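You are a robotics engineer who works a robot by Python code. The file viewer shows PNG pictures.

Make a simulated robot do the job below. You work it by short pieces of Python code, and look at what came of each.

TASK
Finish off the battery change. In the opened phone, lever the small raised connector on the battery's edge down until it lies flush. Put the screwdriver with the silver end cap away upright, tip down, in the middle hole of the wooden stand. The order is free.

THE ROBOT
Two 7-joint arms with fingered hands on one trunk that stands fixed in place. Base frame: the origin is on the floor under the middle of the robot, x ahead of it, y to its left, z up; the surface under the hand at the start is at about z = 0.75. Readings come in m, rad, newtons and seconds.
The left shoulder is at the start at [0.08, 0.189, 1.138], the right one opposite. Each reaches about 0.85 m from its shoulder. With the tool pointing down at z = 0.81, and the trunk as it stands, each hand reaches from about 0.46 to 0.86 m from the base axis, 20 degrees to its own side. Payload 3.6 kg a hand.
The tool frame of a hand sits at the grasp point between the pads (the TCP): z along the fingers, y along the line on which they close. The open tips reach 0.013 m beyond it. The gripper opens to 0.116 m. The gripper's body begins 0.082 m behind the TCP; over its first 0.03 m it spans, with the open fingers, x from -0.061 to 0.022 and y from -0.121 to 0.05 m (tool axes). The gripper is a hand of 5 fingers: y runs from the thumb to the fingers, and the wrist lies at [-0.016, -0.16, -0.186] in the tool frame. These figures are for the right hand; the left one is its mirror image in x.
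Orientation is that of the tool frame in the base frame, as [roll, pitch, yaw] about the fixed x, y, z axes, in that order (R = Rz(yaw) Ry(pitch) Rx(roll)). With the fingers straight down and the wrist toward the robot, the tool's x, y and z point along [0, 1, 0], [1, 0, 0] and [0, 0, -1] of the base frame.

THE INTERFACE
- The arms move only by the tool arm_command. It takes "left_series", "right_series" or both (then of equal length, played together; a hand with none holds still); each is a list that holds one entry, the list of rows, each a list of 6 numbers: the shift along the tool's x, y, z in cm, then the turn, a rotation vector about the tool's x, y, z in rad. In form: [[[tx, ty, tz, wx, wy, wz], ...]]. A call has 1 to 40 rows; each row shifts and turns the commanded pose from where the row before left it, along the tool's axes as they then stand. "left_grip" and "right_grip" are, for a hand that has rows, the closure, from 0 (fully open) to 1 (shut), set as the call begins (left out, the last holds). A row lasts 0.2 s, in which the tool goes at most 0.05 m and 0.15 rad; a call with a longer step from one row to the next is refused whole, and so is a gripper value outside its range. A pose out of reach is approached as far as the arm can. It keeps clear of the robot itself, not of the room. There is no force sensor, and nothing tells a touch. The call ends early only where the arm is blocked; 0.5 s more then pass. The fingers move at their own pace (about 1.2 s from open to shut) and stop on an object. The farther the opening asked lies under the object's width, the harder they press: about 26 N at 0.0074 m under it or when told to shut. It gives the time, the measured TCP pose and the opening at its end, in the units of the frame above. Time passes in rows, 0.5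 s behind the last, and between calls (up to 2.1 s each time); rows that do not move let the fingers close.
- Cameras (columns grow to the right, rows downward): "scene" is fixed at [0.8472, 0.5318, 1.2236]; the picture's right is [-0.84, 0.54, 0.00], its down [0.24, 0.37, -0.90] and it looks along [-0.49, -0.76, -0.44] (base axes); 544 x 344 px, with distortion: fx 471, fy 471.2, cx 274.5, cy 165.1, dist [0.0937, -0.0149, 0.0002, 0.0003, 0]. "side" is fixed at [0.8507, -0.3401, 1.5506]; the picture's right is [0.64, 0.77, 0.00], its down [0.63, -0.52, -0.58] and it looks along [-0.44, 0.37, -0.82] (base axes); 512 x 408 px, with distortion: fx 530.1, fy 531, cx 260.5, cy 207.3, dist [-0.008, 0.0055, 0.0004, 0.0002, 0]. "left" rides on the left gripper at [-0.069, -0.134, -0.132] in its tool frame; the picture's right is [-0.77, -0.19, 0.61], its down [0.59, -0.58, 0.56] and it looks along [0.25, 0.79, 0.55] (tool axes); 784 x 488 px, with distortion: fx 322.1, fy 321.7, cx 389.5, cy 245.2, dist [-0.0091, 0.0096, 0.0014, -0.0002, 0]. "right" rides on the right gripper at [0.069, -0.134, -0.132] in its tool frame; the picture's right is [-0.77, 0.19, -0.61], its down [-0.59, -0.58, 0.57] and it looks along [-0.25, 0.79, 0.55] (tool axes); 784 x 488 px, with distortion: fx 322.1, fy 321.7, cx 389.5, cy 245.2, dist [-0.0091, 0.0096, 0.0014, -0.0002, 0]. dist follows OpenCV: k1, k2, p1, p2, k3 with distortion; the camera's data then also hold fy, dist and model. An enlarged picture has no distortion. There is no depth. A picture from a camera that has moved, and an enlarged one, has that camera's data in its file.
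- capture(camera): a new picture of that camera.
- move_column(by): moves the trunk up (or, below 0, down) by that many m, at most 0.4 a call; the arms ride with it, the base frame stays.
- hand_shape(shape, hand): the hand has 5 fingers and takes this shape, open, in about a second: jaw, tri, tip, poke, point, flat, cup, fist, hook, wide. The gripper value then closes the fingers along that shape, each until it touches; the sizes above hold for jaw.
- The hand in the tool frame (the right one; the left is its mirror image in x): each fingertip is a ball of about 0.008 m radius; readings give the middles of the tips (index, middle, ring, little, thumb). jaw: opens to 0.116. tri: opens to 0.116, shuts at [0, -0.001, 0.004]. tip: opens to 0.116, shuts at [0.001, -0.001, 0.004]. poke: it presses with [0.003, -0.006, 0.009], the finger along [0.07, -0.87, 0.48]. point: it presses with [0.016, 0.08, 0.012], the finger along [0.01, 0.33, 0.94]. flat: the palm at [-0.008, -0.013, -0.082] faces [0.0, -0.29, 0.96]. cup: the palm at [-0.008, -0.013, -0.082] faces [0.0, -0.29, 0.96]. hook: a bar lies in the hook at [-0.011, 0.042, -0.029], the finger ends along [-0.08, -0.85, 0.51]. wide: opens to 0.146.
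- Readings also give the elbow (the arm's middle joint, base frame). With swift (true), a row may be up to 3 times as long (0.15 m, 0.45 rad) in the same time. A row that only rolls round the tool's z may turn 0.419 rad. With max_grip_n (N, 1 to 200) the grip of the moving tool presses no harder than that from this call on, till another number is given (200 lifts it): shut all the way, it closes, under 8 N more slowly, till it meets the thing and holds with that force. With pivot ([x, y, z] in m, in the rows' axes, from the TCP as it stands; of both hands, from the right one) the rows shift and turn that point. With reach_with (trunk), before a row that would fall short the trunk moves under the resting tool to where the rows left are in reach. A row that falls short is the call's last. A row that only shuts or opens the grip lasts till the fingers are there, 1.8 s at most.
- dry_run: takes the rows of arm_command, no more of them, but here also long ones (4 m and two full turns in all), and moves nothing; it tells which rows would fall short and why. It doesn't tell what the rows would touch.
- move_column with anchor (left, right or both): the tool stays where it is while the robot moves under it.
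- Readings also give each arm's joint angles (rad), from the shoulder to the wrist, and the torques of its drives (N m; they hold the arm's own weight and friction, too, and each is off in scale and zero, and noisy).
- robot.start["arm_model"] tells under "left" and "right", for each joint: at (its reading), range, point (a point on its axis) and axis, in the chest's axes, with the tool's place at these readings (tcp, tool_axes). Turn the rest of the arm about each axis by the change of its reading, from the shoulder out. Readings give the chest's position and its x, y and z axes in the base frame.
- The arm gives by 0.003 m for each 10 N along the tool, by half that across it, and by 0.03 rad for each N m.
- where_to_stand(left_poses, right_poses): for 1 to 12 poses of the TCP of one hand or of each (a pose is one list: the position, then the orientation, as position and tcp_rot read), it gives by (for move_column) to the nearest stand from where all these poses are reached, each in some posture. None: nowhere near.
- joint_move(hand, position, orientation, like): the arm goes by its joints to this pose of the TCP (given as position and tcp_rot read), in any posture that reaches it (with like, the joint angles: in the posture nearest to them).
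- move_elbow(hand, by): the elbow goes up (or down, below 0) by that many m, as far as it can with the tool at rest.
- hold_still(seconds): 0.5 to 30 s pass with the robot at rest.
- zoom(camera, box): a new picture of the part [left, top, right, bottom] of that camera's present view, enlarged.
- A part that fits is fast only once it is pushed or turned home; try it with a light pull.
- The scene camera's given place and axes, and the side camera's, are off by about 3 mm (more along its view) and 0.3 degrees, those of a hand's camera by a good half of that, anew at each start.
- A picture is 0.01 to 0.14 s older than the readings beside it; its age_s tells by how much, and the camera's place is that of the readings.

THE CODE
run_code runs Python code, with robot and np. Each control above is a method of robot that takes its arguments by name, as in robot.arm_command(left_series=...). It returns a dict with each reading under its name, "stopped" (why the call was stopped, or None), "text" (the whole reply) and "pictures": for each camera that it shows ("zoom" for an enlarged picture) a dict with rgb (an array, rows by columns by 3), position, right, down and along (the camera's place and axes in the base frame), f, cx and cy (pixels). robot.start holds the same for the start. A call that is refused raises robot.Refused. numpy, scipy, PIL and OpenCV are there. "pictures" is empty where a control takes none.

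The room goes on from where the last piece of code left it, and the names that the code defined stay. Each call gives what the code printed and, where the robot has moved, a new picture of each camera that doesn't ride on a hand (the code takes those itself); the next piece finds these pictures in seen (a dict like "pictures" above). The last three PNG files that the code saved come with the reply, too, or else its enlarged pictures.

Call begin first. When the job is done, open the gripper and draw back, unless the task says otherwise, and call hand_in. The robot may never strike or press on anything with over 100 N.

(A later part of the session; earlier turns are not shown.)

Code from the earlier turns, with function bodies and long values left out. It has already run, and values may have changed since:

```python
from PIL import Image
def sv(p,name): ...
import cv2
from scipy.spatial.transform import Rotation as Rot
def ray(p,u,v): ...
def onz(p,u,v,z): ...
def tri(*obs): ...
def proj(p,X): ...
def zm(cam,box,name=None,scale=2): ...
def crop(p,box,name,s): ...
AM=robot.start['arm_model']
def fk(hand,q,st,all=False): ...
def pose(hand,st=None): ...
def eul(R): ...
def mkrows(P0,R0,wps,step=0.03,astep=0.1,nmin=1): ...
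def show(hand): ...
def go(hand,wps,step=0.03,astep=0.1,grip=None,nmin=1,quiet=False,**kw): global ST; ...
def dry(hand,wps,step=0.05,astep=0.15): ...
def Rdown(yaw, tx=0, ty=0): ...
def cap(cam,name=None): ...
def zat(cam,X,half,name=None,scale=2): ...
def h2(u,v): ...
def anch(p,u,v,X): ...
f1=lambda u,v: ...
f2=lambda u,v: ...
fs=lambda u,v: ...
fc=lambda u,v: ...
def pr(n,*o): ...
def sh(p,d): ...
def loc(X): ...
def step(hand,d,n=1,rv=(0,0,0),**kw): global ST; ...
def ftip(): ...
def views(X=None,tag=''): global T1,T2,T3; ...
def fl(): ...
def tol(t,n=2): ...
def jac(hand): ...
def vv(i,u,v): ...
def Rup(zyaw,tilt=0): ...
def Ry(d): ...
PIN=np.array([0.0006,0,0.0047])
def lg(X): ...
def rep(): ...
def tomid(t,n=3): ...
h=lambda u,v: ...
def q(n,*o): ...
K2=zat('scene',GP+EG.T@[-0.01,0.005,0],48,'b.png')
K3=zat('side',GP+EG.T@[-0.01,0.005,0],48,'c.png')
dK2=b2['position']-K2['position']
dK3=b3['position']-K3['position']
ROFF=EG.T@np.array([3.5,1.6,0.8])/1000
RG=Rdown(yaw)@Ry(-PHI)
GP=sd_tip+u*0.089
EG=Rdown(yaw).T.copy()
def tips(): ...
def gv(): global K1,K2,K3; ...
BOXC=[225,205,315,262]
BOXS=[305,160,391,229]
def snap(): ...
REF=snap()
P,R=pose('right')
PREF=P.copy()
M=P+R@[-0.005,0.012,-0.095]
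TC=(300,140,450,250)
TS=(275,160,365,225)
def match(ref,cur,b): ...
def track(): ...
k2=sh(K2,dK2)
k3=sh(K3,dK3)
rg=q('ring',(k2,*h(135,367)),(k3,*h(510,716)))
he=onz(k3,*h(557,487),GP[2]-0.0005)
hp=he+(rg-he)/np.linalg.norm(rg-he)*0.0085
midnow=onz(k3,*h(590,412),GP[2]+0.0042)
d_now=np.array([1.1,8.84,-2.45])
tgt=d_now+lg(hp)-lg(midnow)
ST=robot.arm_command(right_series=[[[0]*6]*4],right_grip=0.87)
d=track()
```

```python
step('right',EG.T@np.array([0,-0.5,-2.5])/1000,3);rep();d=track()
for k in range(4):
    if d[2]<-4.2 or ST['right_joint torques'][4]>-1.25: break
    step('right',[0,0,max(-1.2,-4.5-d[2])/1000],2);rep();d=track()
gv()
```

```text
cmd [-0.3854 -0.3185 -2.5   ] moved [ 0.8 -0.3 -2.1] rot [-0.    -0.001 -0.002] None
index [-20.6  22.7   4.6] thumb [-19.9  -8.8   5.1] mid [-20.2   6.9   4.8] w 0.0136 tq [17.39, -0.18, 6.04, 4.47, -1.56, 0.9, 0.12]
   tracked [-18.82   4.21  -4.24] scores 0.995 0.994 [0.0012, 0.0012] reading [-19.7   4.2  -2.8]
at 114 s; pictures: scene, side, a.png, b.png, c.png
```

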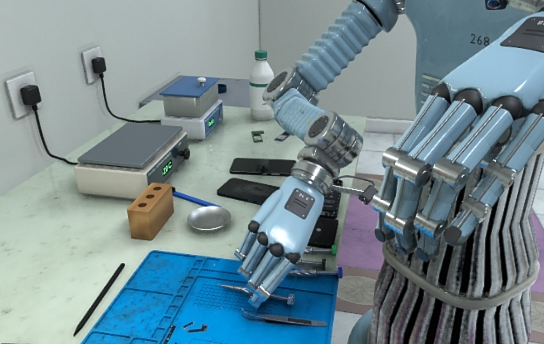

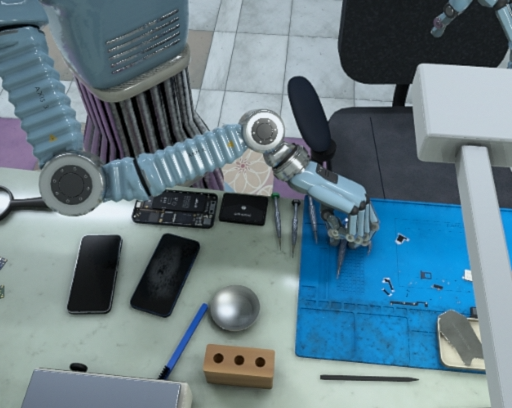

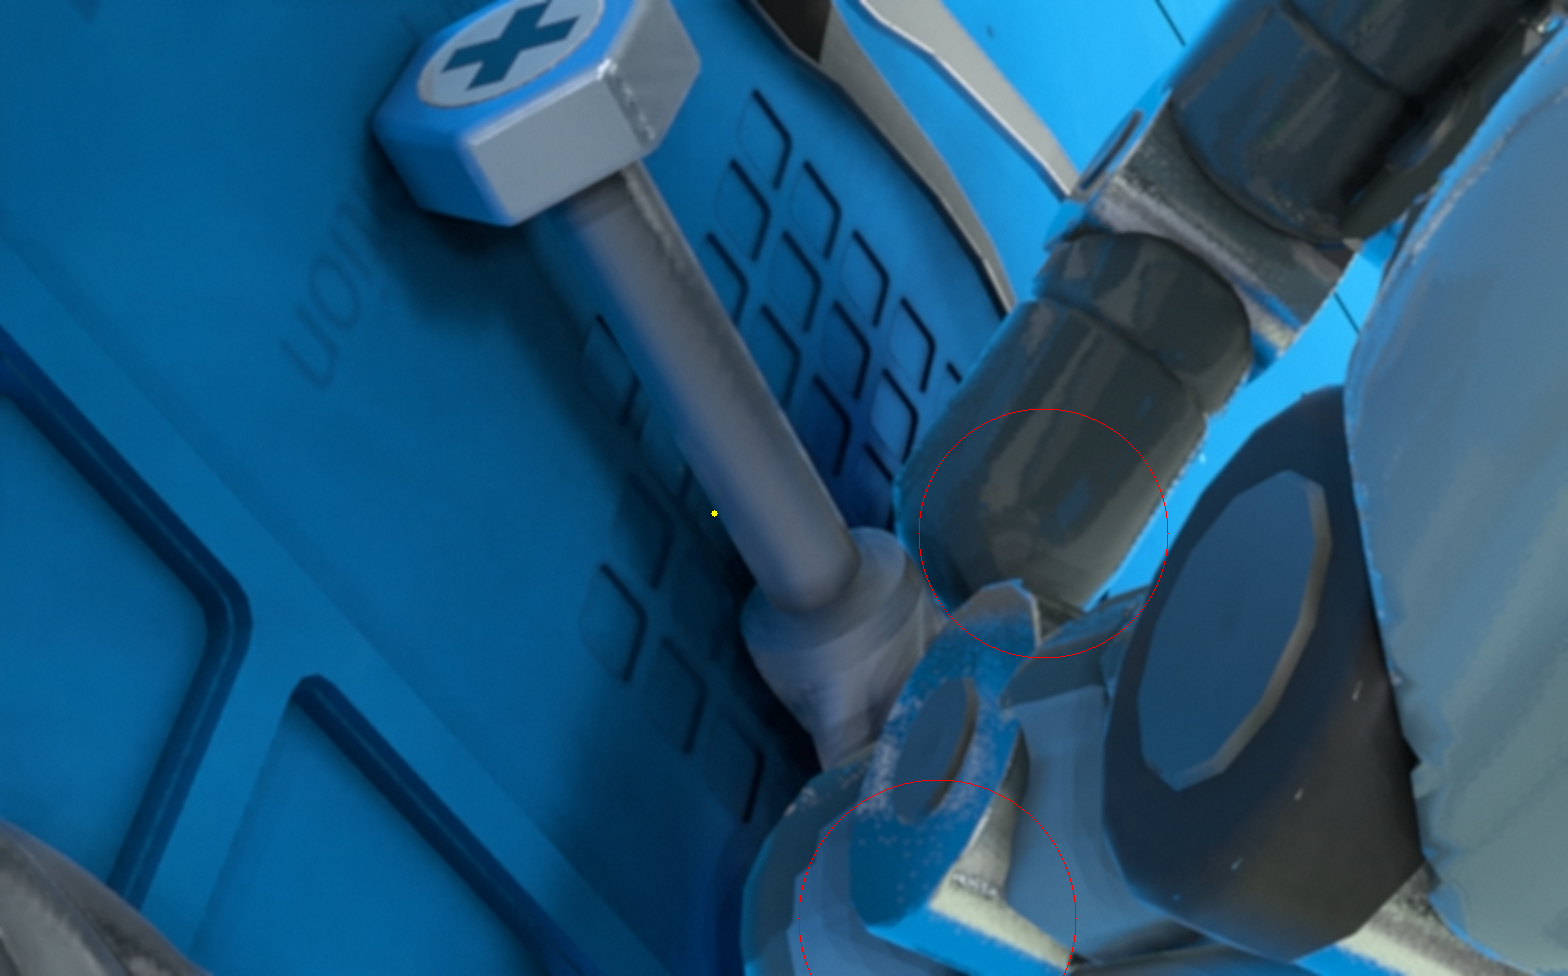

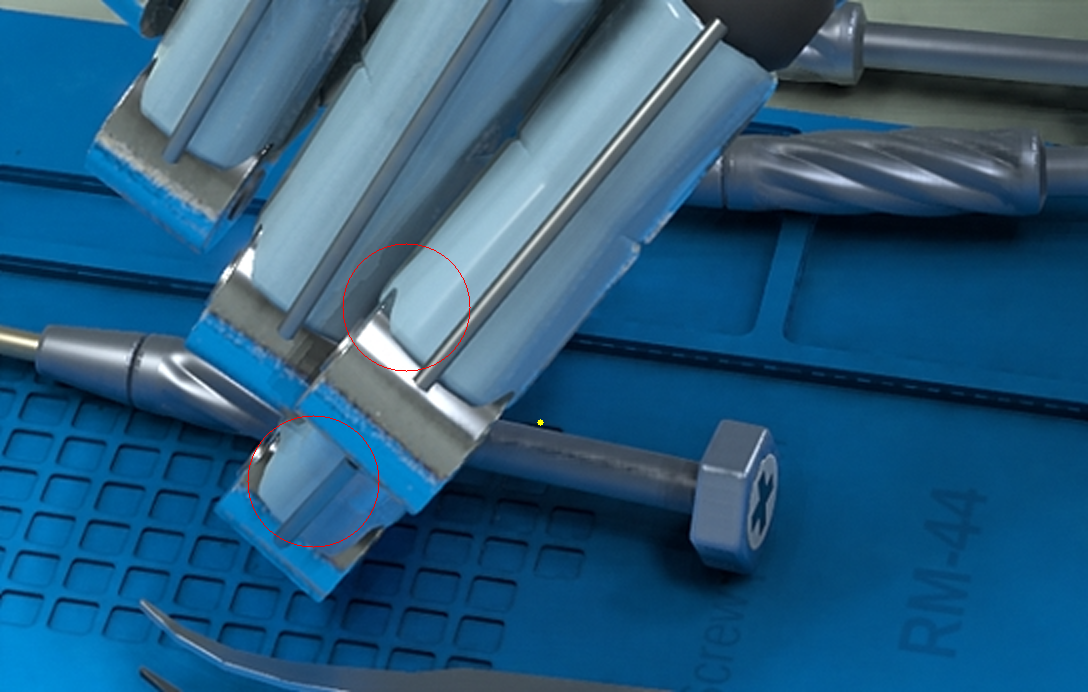

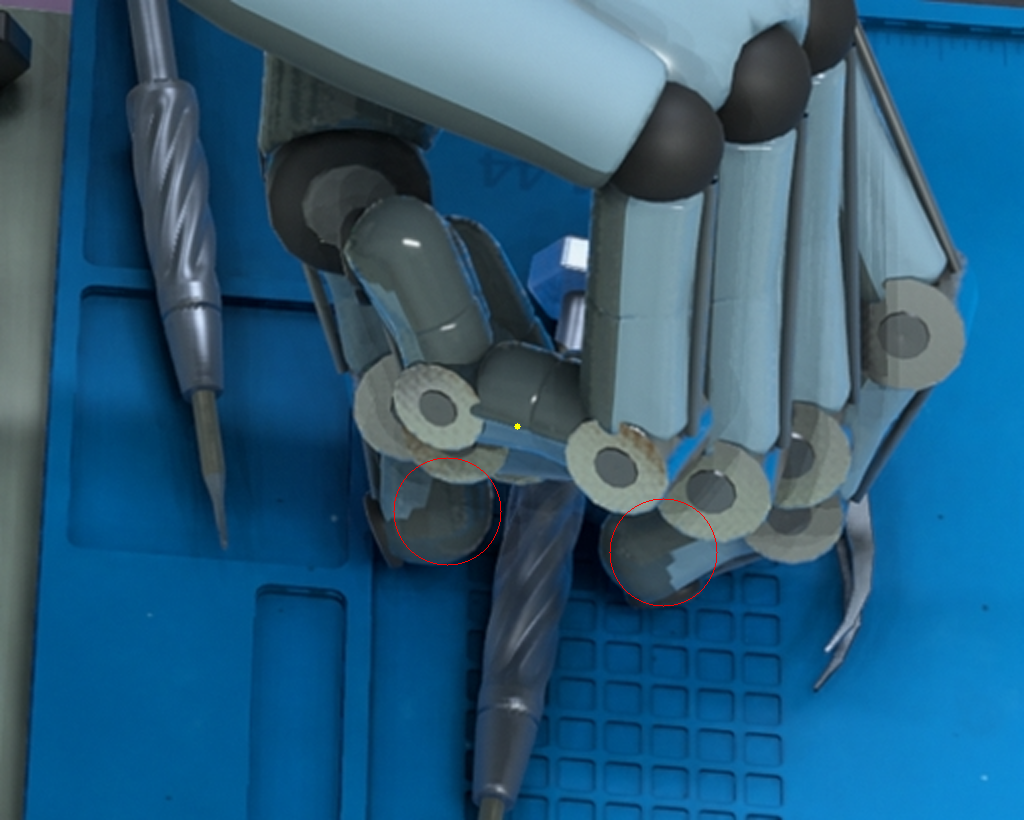

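```python
GP0=GP.copy();GP=hp.copy()
for k in range(2):
    ST=robot.arm_command(right_series=[[[0]*6]*2],right_grip=1.0,max_grip_n=4);rep();print(ST['right_fingertips'][0],ST['right_fingertips'][4])
track()
Ka=zat('side',GP+[0,0,0.005],43);Kb=zat('right',GP+[0,0,0.005],75)
step('right',[0,0,0.008],3);rep()
gv()
im=Image.new('RGB',(512+784,488));im.paste(Image.fromarray(Ka['rgb']),(0,0));im.paste(Image.fromarray(Kb['rgb']),(512,0));im.save('d.png')
```

```text
index [-2.2 12.1  4.7] thumb [ -1.4 -12.3   4.8] mid [-1.8 -0.1  4.8] w 0.0038 tq [18.35, 0.86, 6.02, 4.52, -1.36, 0.89, 0.13]
[0.0006, 0.0112, 0.0052] [0.0012, -0.0132, 0.0048]
index [-2.2 11.   4.6] thumb [ -1.5 -10.5   6.2] mid [-1.8  0.3  5.4] w 0.0038 tq [17.9, 1.07, 5.94, 4.3, -1.4, 0.98, 0.14]
[0.0008, 0.0101, 0.0055] [0.0007, -0.0113, 0.0037]
   tracked [-18.61   4.12  -4.09] scores 0.994 0.994 [0.0013, 0.0013] reading [-19.6   4.2  -2.5]
cmd [0. 0. 8.] moved [-0.9  0.5  6.1] rot [-0.001  0.001  0.   ] None
index [-0.3 10.  12.2] thumb [ 0.5 -8.  11.9] mid [ 0.1  1.  12. ] w 0.003 tq [18.49, 0.23, 6.17, 4.22, -1.5, 0.89, 0.14]
at 117 s; pictures: scene, side, b.png, c.png, d.png
```

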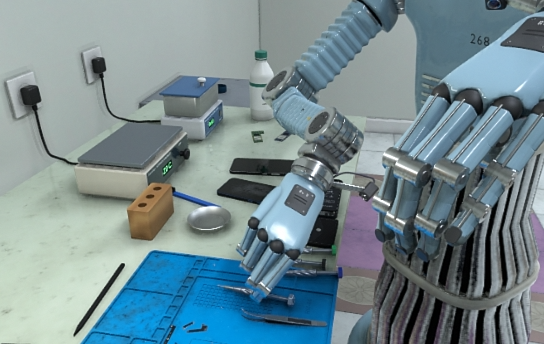

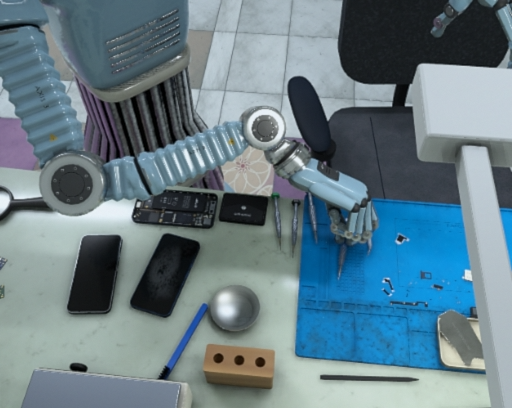

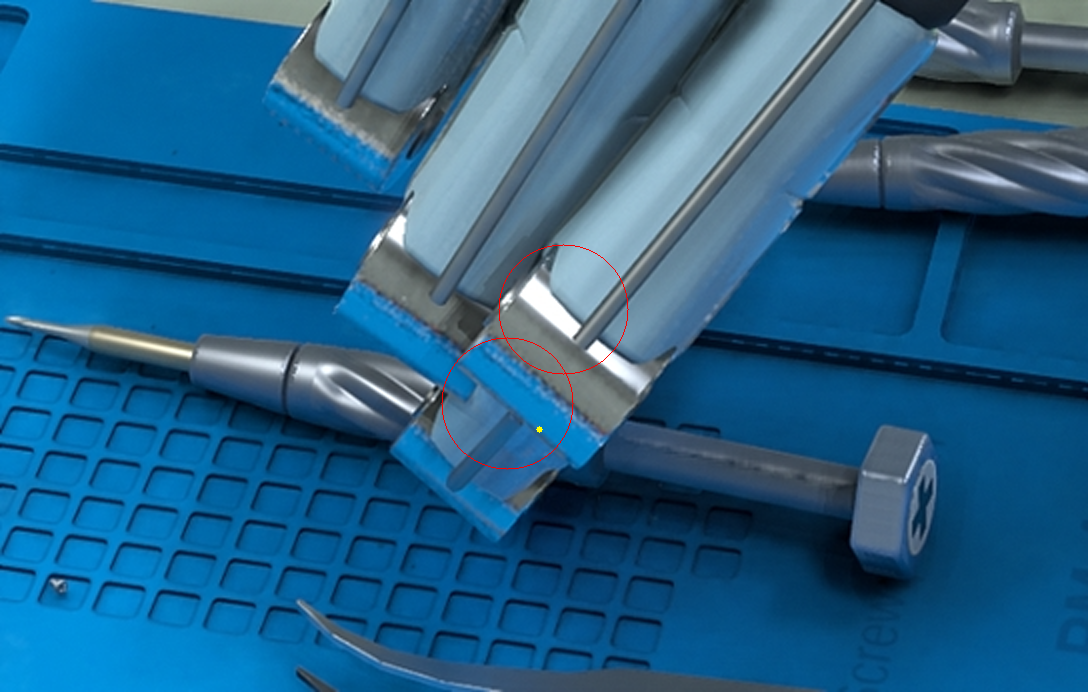

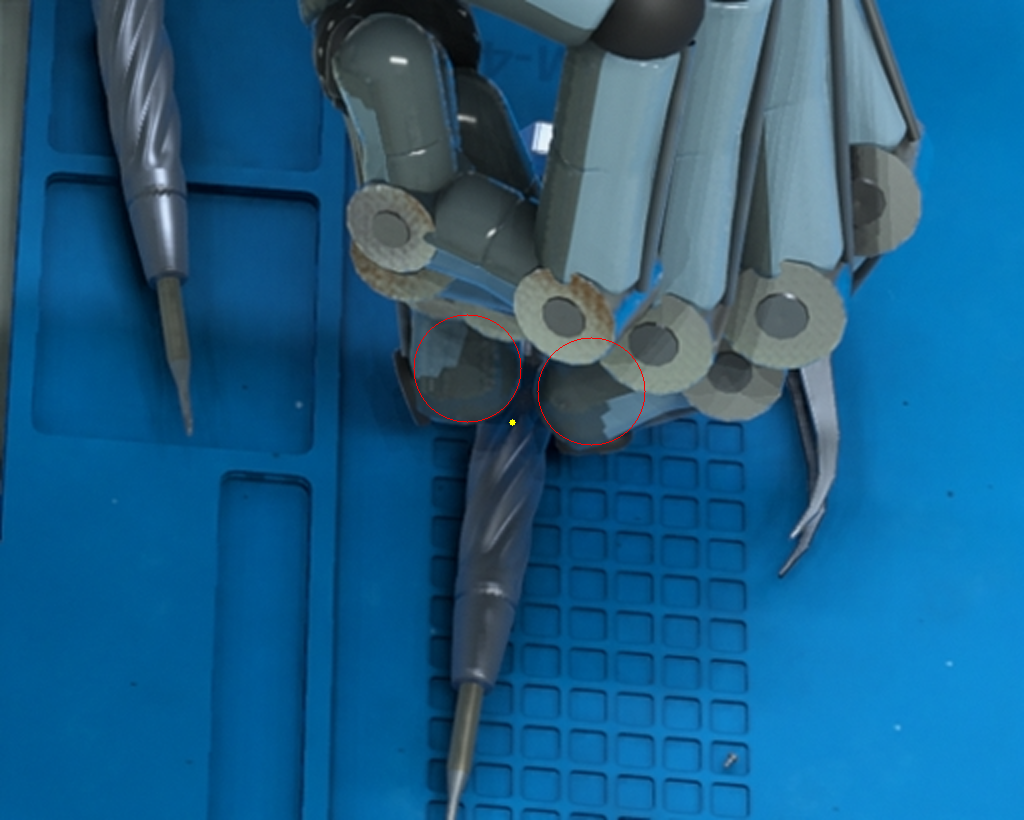

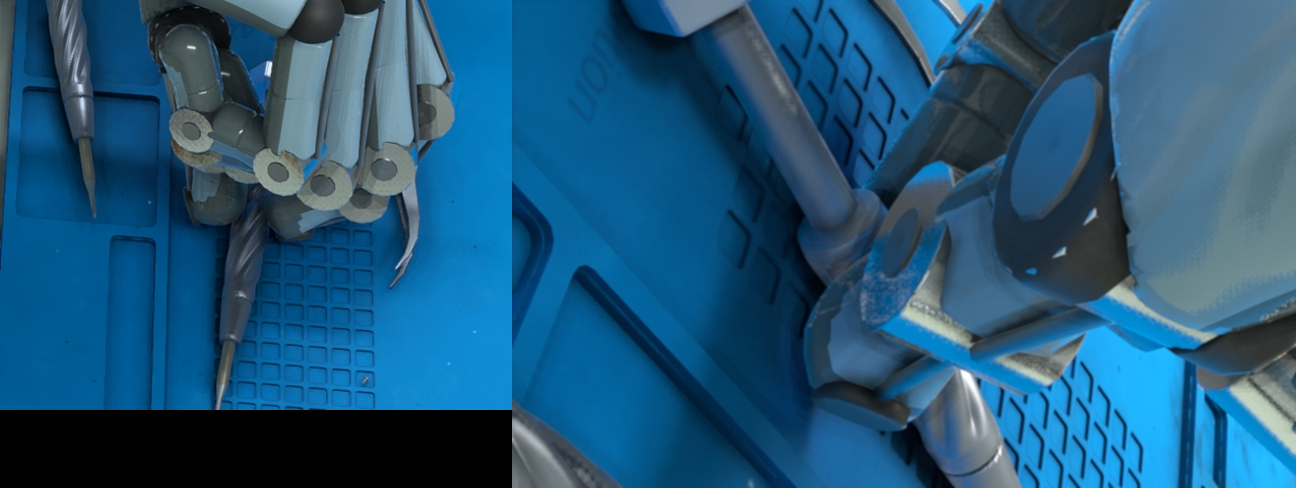

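```python
ST=robot.arm_command(right_series=[[[0]*6]*4],right_grip=0.85);rep();d=track()
step('right',EG.T@np.array([-18.3-d[0],5.0-d[1],-2.5-d[2]])/1000,4);rep();d=track()
K1=zat('right',GP+[0,0,0.003],65,'a.png',2);K2=zat('scene',GP+[0,0,0.0],45);K3=zat('side',GP+[0,0,0.0],43)
def gam(p,box,s,name,g=0.6):
    im=np.array(Image.fromarray(p['rgb']).crop(box).resize(((box[2]-box[0])*s,(box[3]-box[1])*s),Image.BICUBIC))
    Image.fromarray((255*(im/255.)**g).astype(np.uint8)).save(name)
gam(K1,(0,0,784,488),2,'a.png');gam(K3,(140,130,420,290),5,'b.png');gam(K2,(140,130,420,310),5,'c.png')
```

```text
index [-1.9 17.4 12.4] thumb [ -0.3 -16.3  13.2] mid [-1.1  0.5 12.8] w 0.0159 tq [18.59, 0.51, 5.93, 4.44, -1.43, 0.87, 0.07]
   tracked [-18.37   5.38   2.42] scores 0.994 0.996 [0.0012, 0.0012] reading [-18.7   3.8   3.6]
cmd [-0.3327 -0.1904 -4.9193] moved [-0.5  0.5 -4.5] rot [ 0.001 -0.     0.003] None
index [-1.2 17.3  7.9] thumb [  0.4 -16.4   8.7] mid [-0.4  0.5  8.3] w 0.0159 tq [17.57, 1.02, 6.3, 4.37, -1.54, 1.0, 0.1]
   tracked [-17.18   4.11  -1.79] scores 0.995 0.996 [0.0012, 0.0012] reading [-18.    3.8  -0.9]
at 120 s; pictures: scene, side, a.png, b.png, c.png
```

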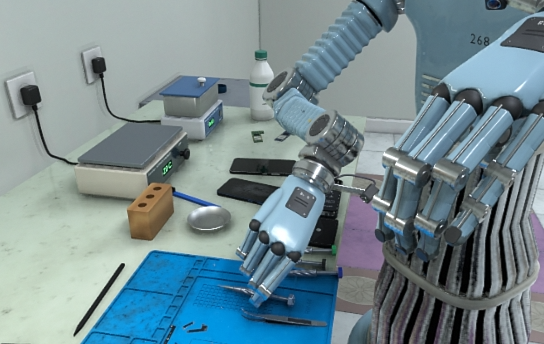

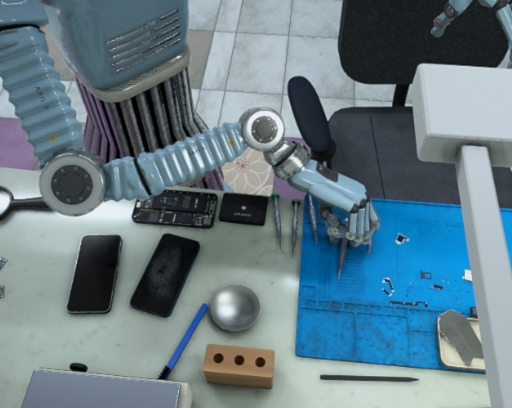

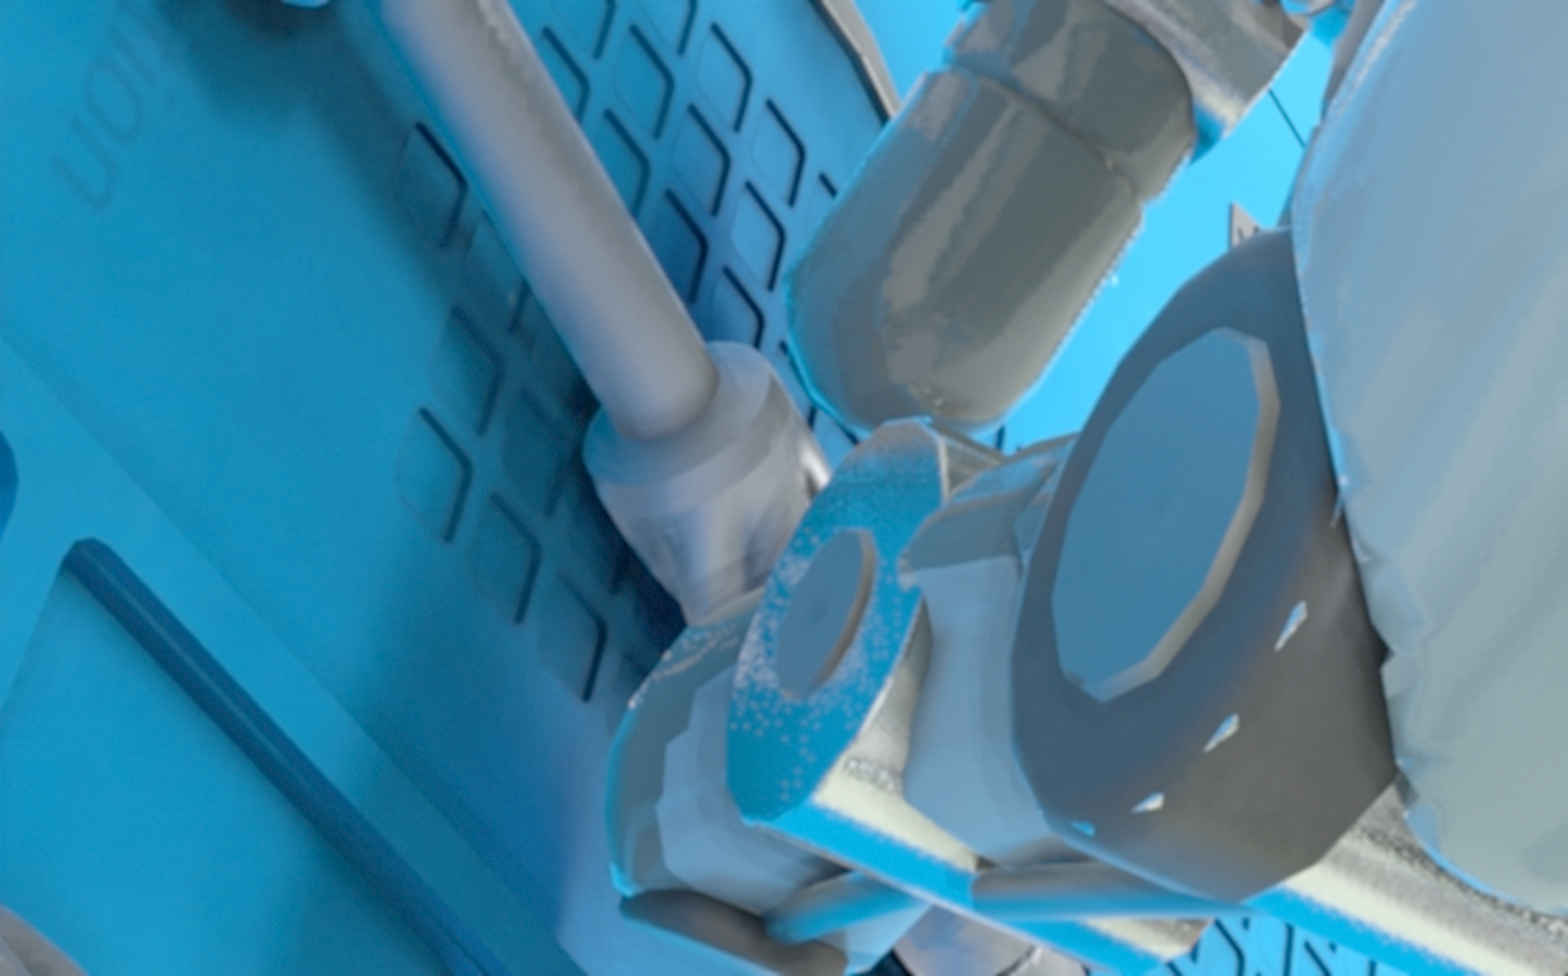

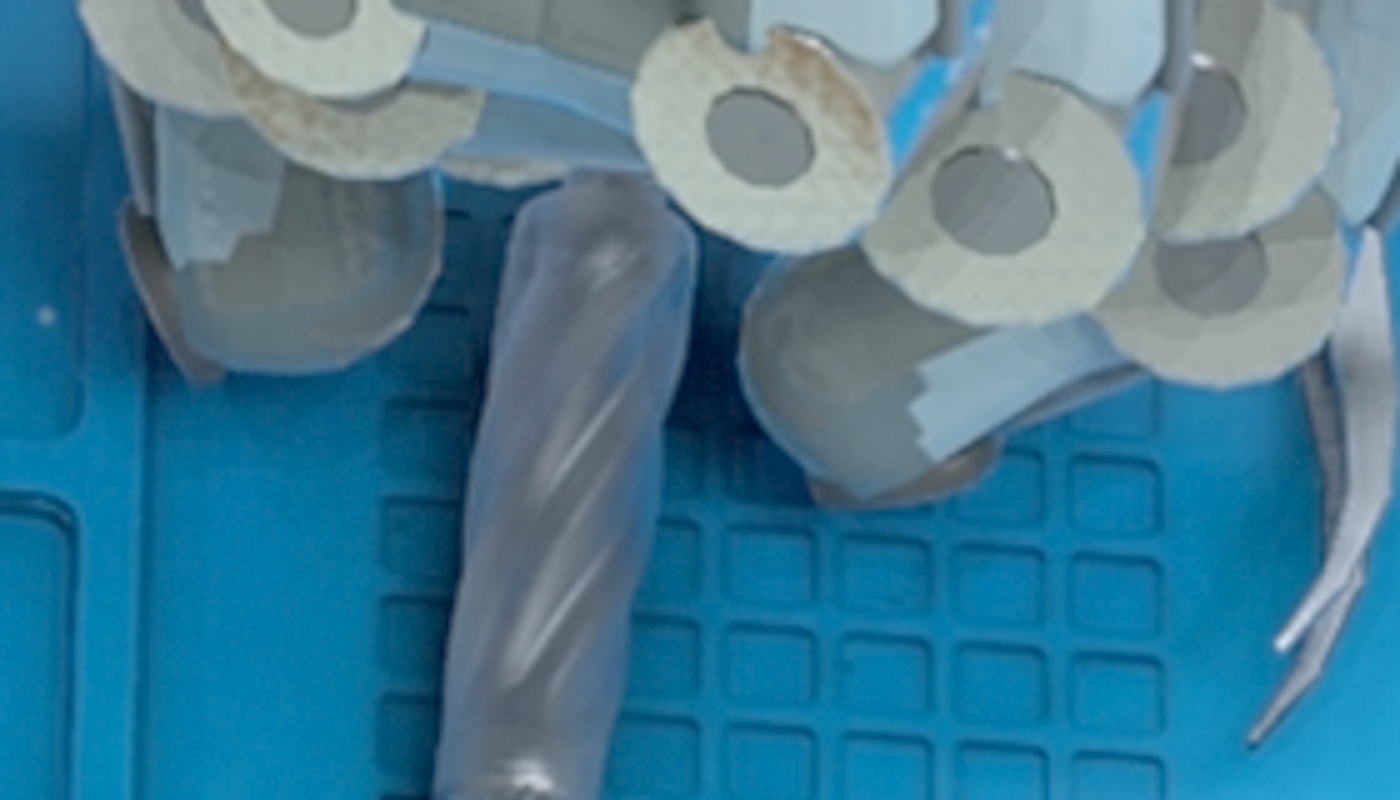

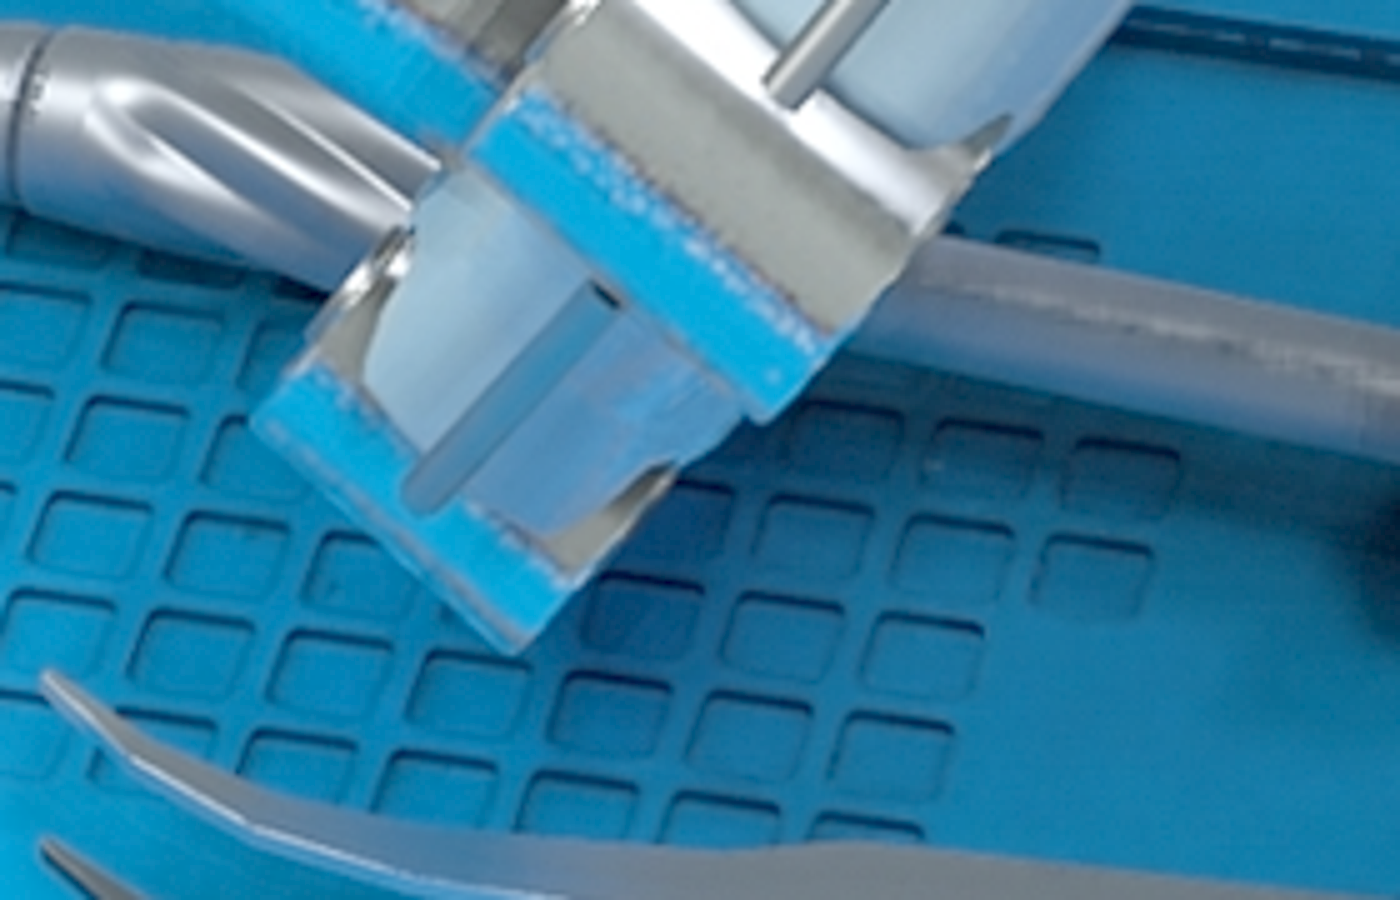

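```python
step('right',EG.T@np.array([25,0,50])/1000,5)
GP=GP0.copy()
K1=zat('right',GP+EG.T@[-0.02,0,0],130,'a.png',2);K2=zat('scene',GP+EG.T@[-0.03,0.005,0],48,'b.png');K3=zat('side',GP+EG.T@[-0.03,0.005,0],48,'c.png')
ST=robot.hand_shape(shape='point',hand='left')
ST=robot.hold_still(seconds=1.0);print(ST['left_fingertips'])
TL=np.array(ST['left_fingertips'][0])
PB=GP0+EG.T@[-0.073,0.002,0.007]
for yw in (-70,-90,-110,-130):
  for tx in (10,20):
    Rl=Rdown(yw,tx);P=PB-Rl@TL
    w=P+Rl@[0.016,-0.16,-0.186]
    r=robot.where_to_stand(left_poses=[list(P)+eul(Rl)])
    print(yw,tx,'wrist',w,lg(w),'cam',lg(P+Rl@[-0.069,-0.134,-0.132]),'mcp',lg(P+Rl@[-0.012,0.03,-0.08]),r['text'][:100])
```

```text
cmd [-15.926   19.2708  50.    ] moved [-17.3  18.9  50.2] rot [-0.002  0.001 -0.002] None
[[-0.0161, 0.0782, 0.0036], [0.0095, -0.0268, -0.0538], [0.0255, -0.0317, -0.0599], [0.0379, -0.0322, -0.0659], [-0.0175, 0.0293, -0.038]]
-70 10 wrist [0.567  0.2311 0.9953] [106.3  99.8 235.1] cam [119.4  14.3 177.4] mcp [-43.3  16.9  97.7] by: -0.1
-70 20 wrist [0.5816 0.191  1.0269] [ 66.   85.5 266.6] cam [ 88.9   3.4 207. ] mcp [-58.6  11.5 102. ] by: -0.1
-90 10 wrist [0.6379 0.2323 0.9953] [ 62.  155.2 235.1] cam [103.6  79.3 177.4] mcp [-50.2  26.2  97.7] by: -0.3
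-90 20 wrist [0.6379 0.1897 1.0269] [ 29.1 128.  266.6] cam [ 78.7  58.7 207. ] mcp [-62.7  15.8 102. ] by: -0.3
-110 10 wrist [0.705  0.2092 0.9953] [  1.5 192.1 235.1] cam [ 66.5 135.1 177.4] mcp [-59.8  32.5  97.7] by: -0.3
-110 20 wrist [0.6904 0.1691 1.0269] [-20.2 155.3 266.6] cam [ 50.1 107.2 207. ] mcp [-68.1  18.5 102. ] by: -0.3
-130 10 wrist [0.7601 0.1645 0.9953] [-68.1 206.1 235.1] cam [ 12.6 174.8 177.4] mcp [-71.1  35.1  97.7] by: None
-130 20 wrist [0.7326 0.1318 1.0269] [-75.8 164.2 266.6] cam [  6.7 142.9 207. ] mcp [-74.   19.2 102. ] by: None
at 124 s; pictures: scene, side, a.png, b.png, c.png
```

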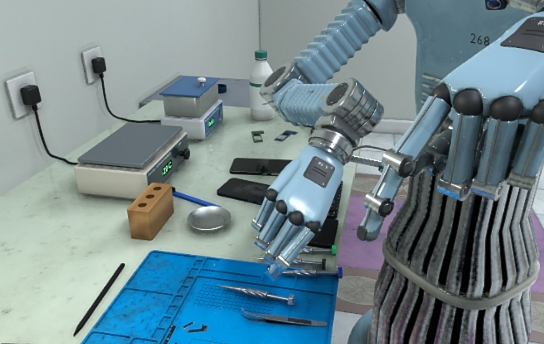

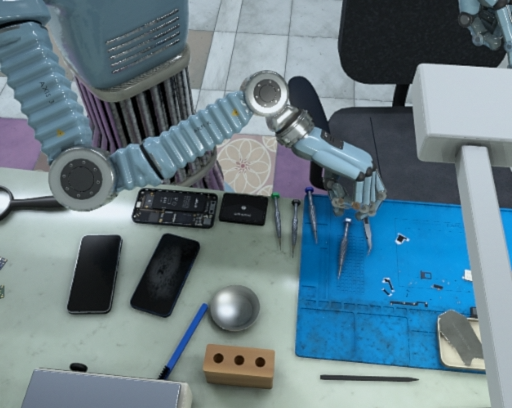

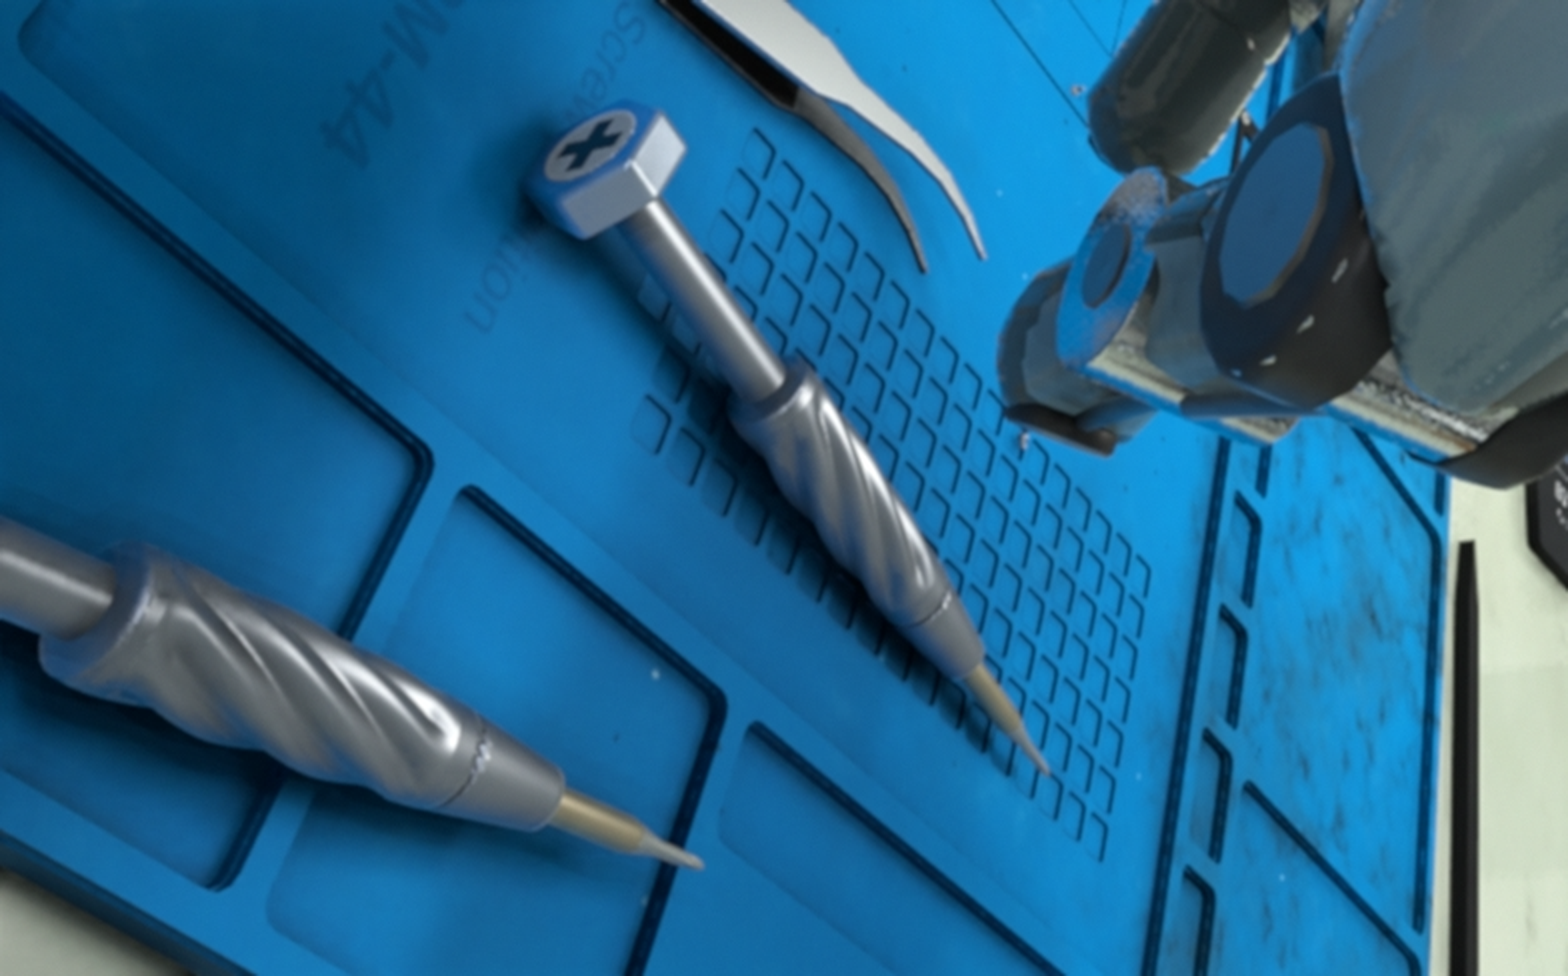

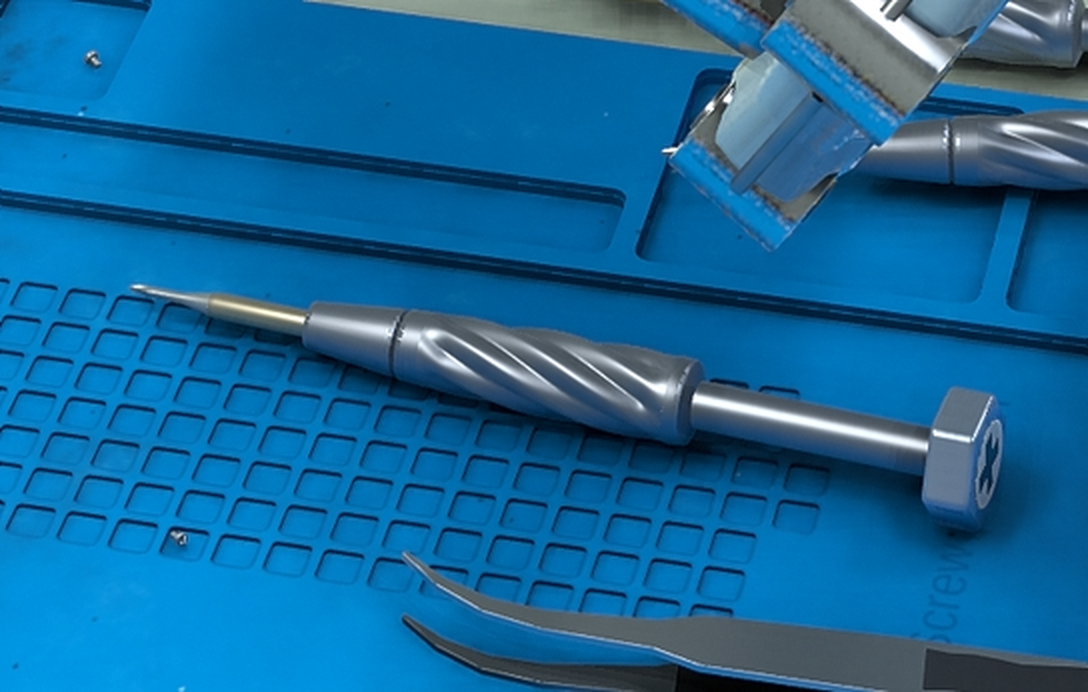

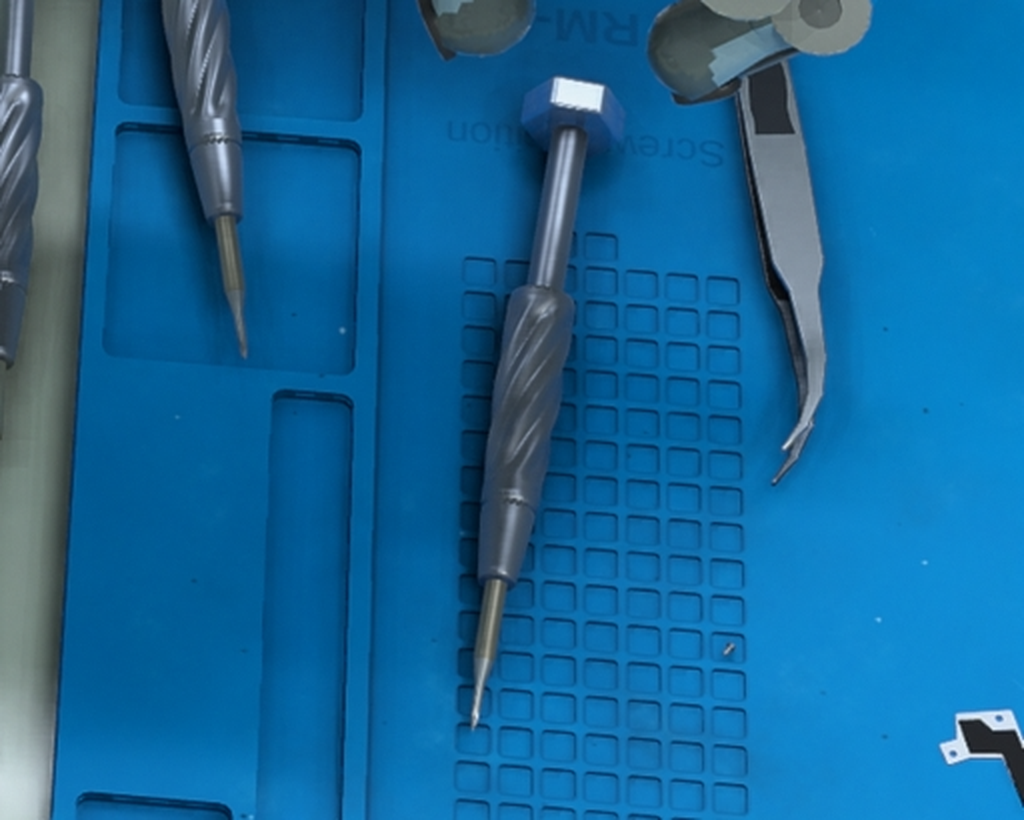

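```python
X0,e=tri((K1,*h(1048,776)),(K2,*h(131,288)),(K3,*h(473,729)));print('tip',lg(X0),e)
b1=anch(K1,*h(1048,776),X0);b2=anch(K2,*h(131,288),X0);b3=anch(K3,*h(473,729),X0)
sd_tip=X0;sd_cap=q('cap',(b1,*h(590,146)),(b2,*h(990,462)))
q('bit',(b1,*h(972,670)),(b2,*h(307,324)),(b3,*h(497,579)))
q('handle end',(b1,*h(764,388)),(b2,*h(692,401)),(b3,*h(543,302)))
u=(sd_cap-sd_tip);u/=np.linalg.norm(u)
print(b2['position']-K2['position'],dK2,b3['position']-K3['position'],dK3)
P,R=pose('right');print('ring mcp tool',R.T@(tri((REF[0],316,192),(REF[1],332,205))[0]-PREF))
from scipy.optimize import least_squares
def ik(hand,P,R,q0,margin=0.12):
    rng=np.array(AM[hand]['range']);lo=rng[:,0]+margin;hi=rng[:,1]-margin
    q0=np.clip(q0,lo+1e-3,hi-1e-3)
    def f(q):
        p,r=fk(hand,q,ST);return np.r_[(p-P),0.2*Rot.from_matrix(r@R.T).as_rotvec(),0.0005*(q-q0)]
    s=least_squares(f,q0,bounds=(lo,hi),max_nfev=40);return s.x,np.linalg.norm(s.fun[:6])
def seg(a,b,r,n=5): return [list(np.array(a)+(np.array(b)-np.array(a))*t)+[r] for t in np.linspace(0,1,n)]
def handpts(shape):
    S_=[];base=(-0.016,-0.095,-0.145)
    mcp=[(0.012,0.02,-0.085),(-0.01,0.022,-0.088),(-0.031,0.018,-0.09),(-0.05,0.012,-0.094)]
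    for m in mcp: S_+=seg(m,base,0.017,7)
    for m in mcp[1:]:
        pip=(m[0]+0.003,0.028,-0.043);dip=(m[0]+0.006,-0.005,-0.038);S_+=seg(m,pip,0.013,3)+seg(pip,dip,0.012,3)+seg(dip,(dip[0],-0.028,-0.052),0.01,2)
    if shape=='tip':
        S_+=seg(mcp[0],(0.005,0.044,-0.043),0.013,3)+seg((0.005,0.044,-0.043),(0.001,0.033,-0.009),0.012,3)+seg((0.001,0.033,-0.009),(0,0.013,0.005),0.01,3)
        S_+=seg((0,-0.013,0.005),(0,-0.04,-0.047),0.013,4)+seg((0,-0.04,-0.047),(0,-0.045,-0.1),0.02,3)
    else:
        S_+=seg(mcp[0],(0.015,0.07,-0.015),0.012,5)+seg((0.015,0.07,-0.015),(0.015,0.078,0.004),0.009,2)
        S_+=seg((0.018,0.03,-0.037),(0.015,-0.025,-0.055),0.013,4)+seg((0.015,-0.025,-0.055),(0,-0.045,-0.1),0.02,3)
    S_+=seg(base,(-0.016,-0.205,-0.217),0.045,5)+seg((0.069,-0.134,-0.132),(0,-0.13,-0.165),0.022,4)
    return np.array(S_)
HR=handpts('tip');HL=handpts('point');HL[:,0]*=-1
def world(H,P,R,hand=None,q=None):
    W=np.c_[H[:,:3]@R.T+P,H[:,3]]
    if q is not None:
        pts=fk(hand,q,ST,True)[2];W=np.r_[W,seg(pts[5],pts[3],0.05,7),seg(pts[3],pts[1],0.055,6)]
    return W
def gap(A,B): return (np.linalg.norm(A[:,None,:3]-B[None,:,:3],axis=2)-A[:,None,3]-B[None,:,3]).min()
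NK=sd_tip+u*0.096;BT=sd_tip+u*0.015;print(lg(NK),lg(BT))
yaw2=np.degrees(np.arctan2(u[1],u[0]))-90;print(yaw2)
PRt=NK+[0,0,0.0035]-RG@PIN
qr,e=ik('right',PRt,RG,np.array(ST['right_joint angles']));WR=world(HR,PRt,RG,'right',qr)
res=[]
ql0=np.array(ST['left_joint angles'])
import time;t0=time.time()
for yw in (-90,-70,-50,-30,-10,10):
  for tx in (10,25,40,55):
    for ty in (-30,-15,0,15,30):
        Rl=Rdown(yw,tx,ty);P=BT+[0,0,0.011]-Rl@TL
        g=gap(world(HL,P,Rl),WR)
        if g<0.02: continue
        ql,e=ik('left',P,Rl,ql0)
        if e<0.002:
            W=world(HL,P,Rl,'left',ql);res.append((gap(W,WR),yw,tx,ty,(Rl@[-0.01,0.33,0.94]).round(2),ql.round(2),(W[:,2]+W[:,3])[:-9].max().round(3)))
for r in sorted(res,key=lambda r:-r[0])[:20]: print(r)
print(time.time()-t0)
```

```text
tip [-87.7   4.5  -2.8] [0.0003, 0.0012, 0.0012]
cap [29.8  7.7  2.3] [0.0001, 0.0001]
bit [-62.3   5.1  -0.9] [0.0009, 0.0007, 0.0008]
handle end [-9.4  6.9  0.5] [0.0004, 0.0004, 0.0003]
[-0.0011 -0.0001  0.0006] [-0.0012  0.0002  0.0004] [ 0.0011 -0.0003 -0.0004] [ 0.001  -0.0006 -0.0006]
ring mcp tool [-0.0326  0.0145 -0.0946]
[8.2 7.1 1.3] [-72.7   4.9  -2.2]
38.019380617480834
(np.float64(0.03400571092654349), -50, 55, 15, array([-0.18,  0.58, -0.79]), array([ 1.31,  0.26, -0.68,  0.95,  0.7 , -1.84, -0.4 ]), np.float64(1.173))
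(np.float64(0.03301989339281532), -90, 55, 0, array([-0.01,  0.58, -0.81]), array([ 1.46,  0.24, -0.83,  0.64,  0.96, -1.68, -0.99]), np.float64(1.173))
(np.float64(0.03279561129348843), -30, 55, 30, array([-0.19,  0.64, -0.74]), array([ 1.35,  0.26, -0.84,  1.01,  0.72, -1.86, -0.14]), np.float64(1.165))
(np.float64(0.032076145750667306), -10, 55, 30, array([-0.39,  0.54, -0.74]), array([ 1.41,  0.19, -0.81,  0.8 ,  0.73, -1.89,  0.11]), np.float64(1.165))
(np.float64(0.031176023582008702), -70, 55, 0, array([-0.21,  0.54, -0.81]), array([ 1.42,  0.2 , -0.62,  0.62,  0.76, -1.76, -0.71]), np.float64(1.173))
(np.float64(0.03045298426115281), -50, 55, 30, array([ 0.04,  0.67, -0.74]), array([ 1.27,  0.31, -0.81,  1.19,  0.67, -1.83, -0.44]), np.float64(1.165))
(np.float64(0.029316265425238228), -50, 55, 0, array([-0.38,  0.44, -0.81]), array([ 1.41,  0.26, -0.68,  0.67,  0.88, -1.78, -0.34]), np.float64(1.173))
(np.float64(0.028516273313185847), -30, 55, 15, array([-0.37,  0.48, -0.79]), array([ 1.37,  0.28, -0.79,  0.87,  0.85, -1.83, -0.05]), np.float64(1.173))
(np.float64(0.02831845998532477), -70, 55, 15, array([ 0.03,  0.6 , -0.79]), array([ 1.32,  0.32, -0.77,  1.03,  0.8 , -1.76, -0.68]), np.float64(1.173))
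(np.float64(0.02528303436432014), -70, 55, 30, array([ 0.27,  0.61, -0.74]), array([ 1.24,  0.4 , -0.84,  1.32,  0.72, -1.73, -0.72]), np.float64(1.165))
(np.float64(0.024378221011782775), -90, 55, 15, array([ 0.23,  0.56, -0.79]), array([ 1.43,  0.46, -1.1 ,  1.11,  1.12, -1.55, -0.88]), np.float64(1.173))
(np.float64(0.024032735604134603), 10, 55, 30, array([-0.55,  0.37, -0.74]), array([ 1.48,  0.09, -0.66,  0.52,  0.64, -1.88,  0.31]), np.float64(1.165))
(np.float64(0.0221554148042208), -50, 55, -15, array([-0.55,  0.26, -0.79]), array([ 1.57,  0.21, -1.01,  0.2 ,  1.36, -1.64, -0.39]), np.float64(1.163))
1.9981186389923096
at 124 s; pictures: none, as the robot has not moved
```

```python
yaw=yaw2;PHI=15;RG=Rdown(yaw)@Ry(-PHI)
EG=Rdown(yaw).T.copy();EG[2]*=-1
GP=sd_tip+u*0.0995-[0,0,0.0005];print(GP)
go('right',[(GP+[0,0,0.035]-RG@PIN-ROFF,RG)],grip=0.93,step=0.008,astep=0.04)
ST=robot.hold_still(seconds=0.8);rep()
tomid([0,0,11],6)
gv()
```

```text
[0.5559 0.0993 0.7612]
right P [0.5574 0.0961 0.8017] rpy [-3.141  0.262  2.231] w 0.0162 q [0.895, 0.356, -0.92, 1.777, 0.202, -1.248, 0.51] elb [0.305, -0.2397, 0.9242] stop None
  err [ 0.0002 -0.0002  0.0016] [-0.0005  0.0003 -0.0035]
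index [-0.6 13.  35.8] thumb [  0.8 -14.1  37. ] mid [ 0.1 -0.6 36.4] w 0.0106 tq [18.37, 0.36, 6.2, 4.54, -1.26, 1.07, 0.08]
cmd [  0.5421   0.2756 -25.4161] moved [  1.3   0.  -26.2] rot [0. 0. 0.] None
index [-1.4 14.   9.6] thumb [  0.  -13.1  10.8] mid [-0.7  0.4 10.2] w 0.0106 tq [17.38, 0.57, 6.07, 5.2, -1.36, 1.15, 0.12]
at 128 s; pictures: scene, side, a.png, b.png, c.png
```

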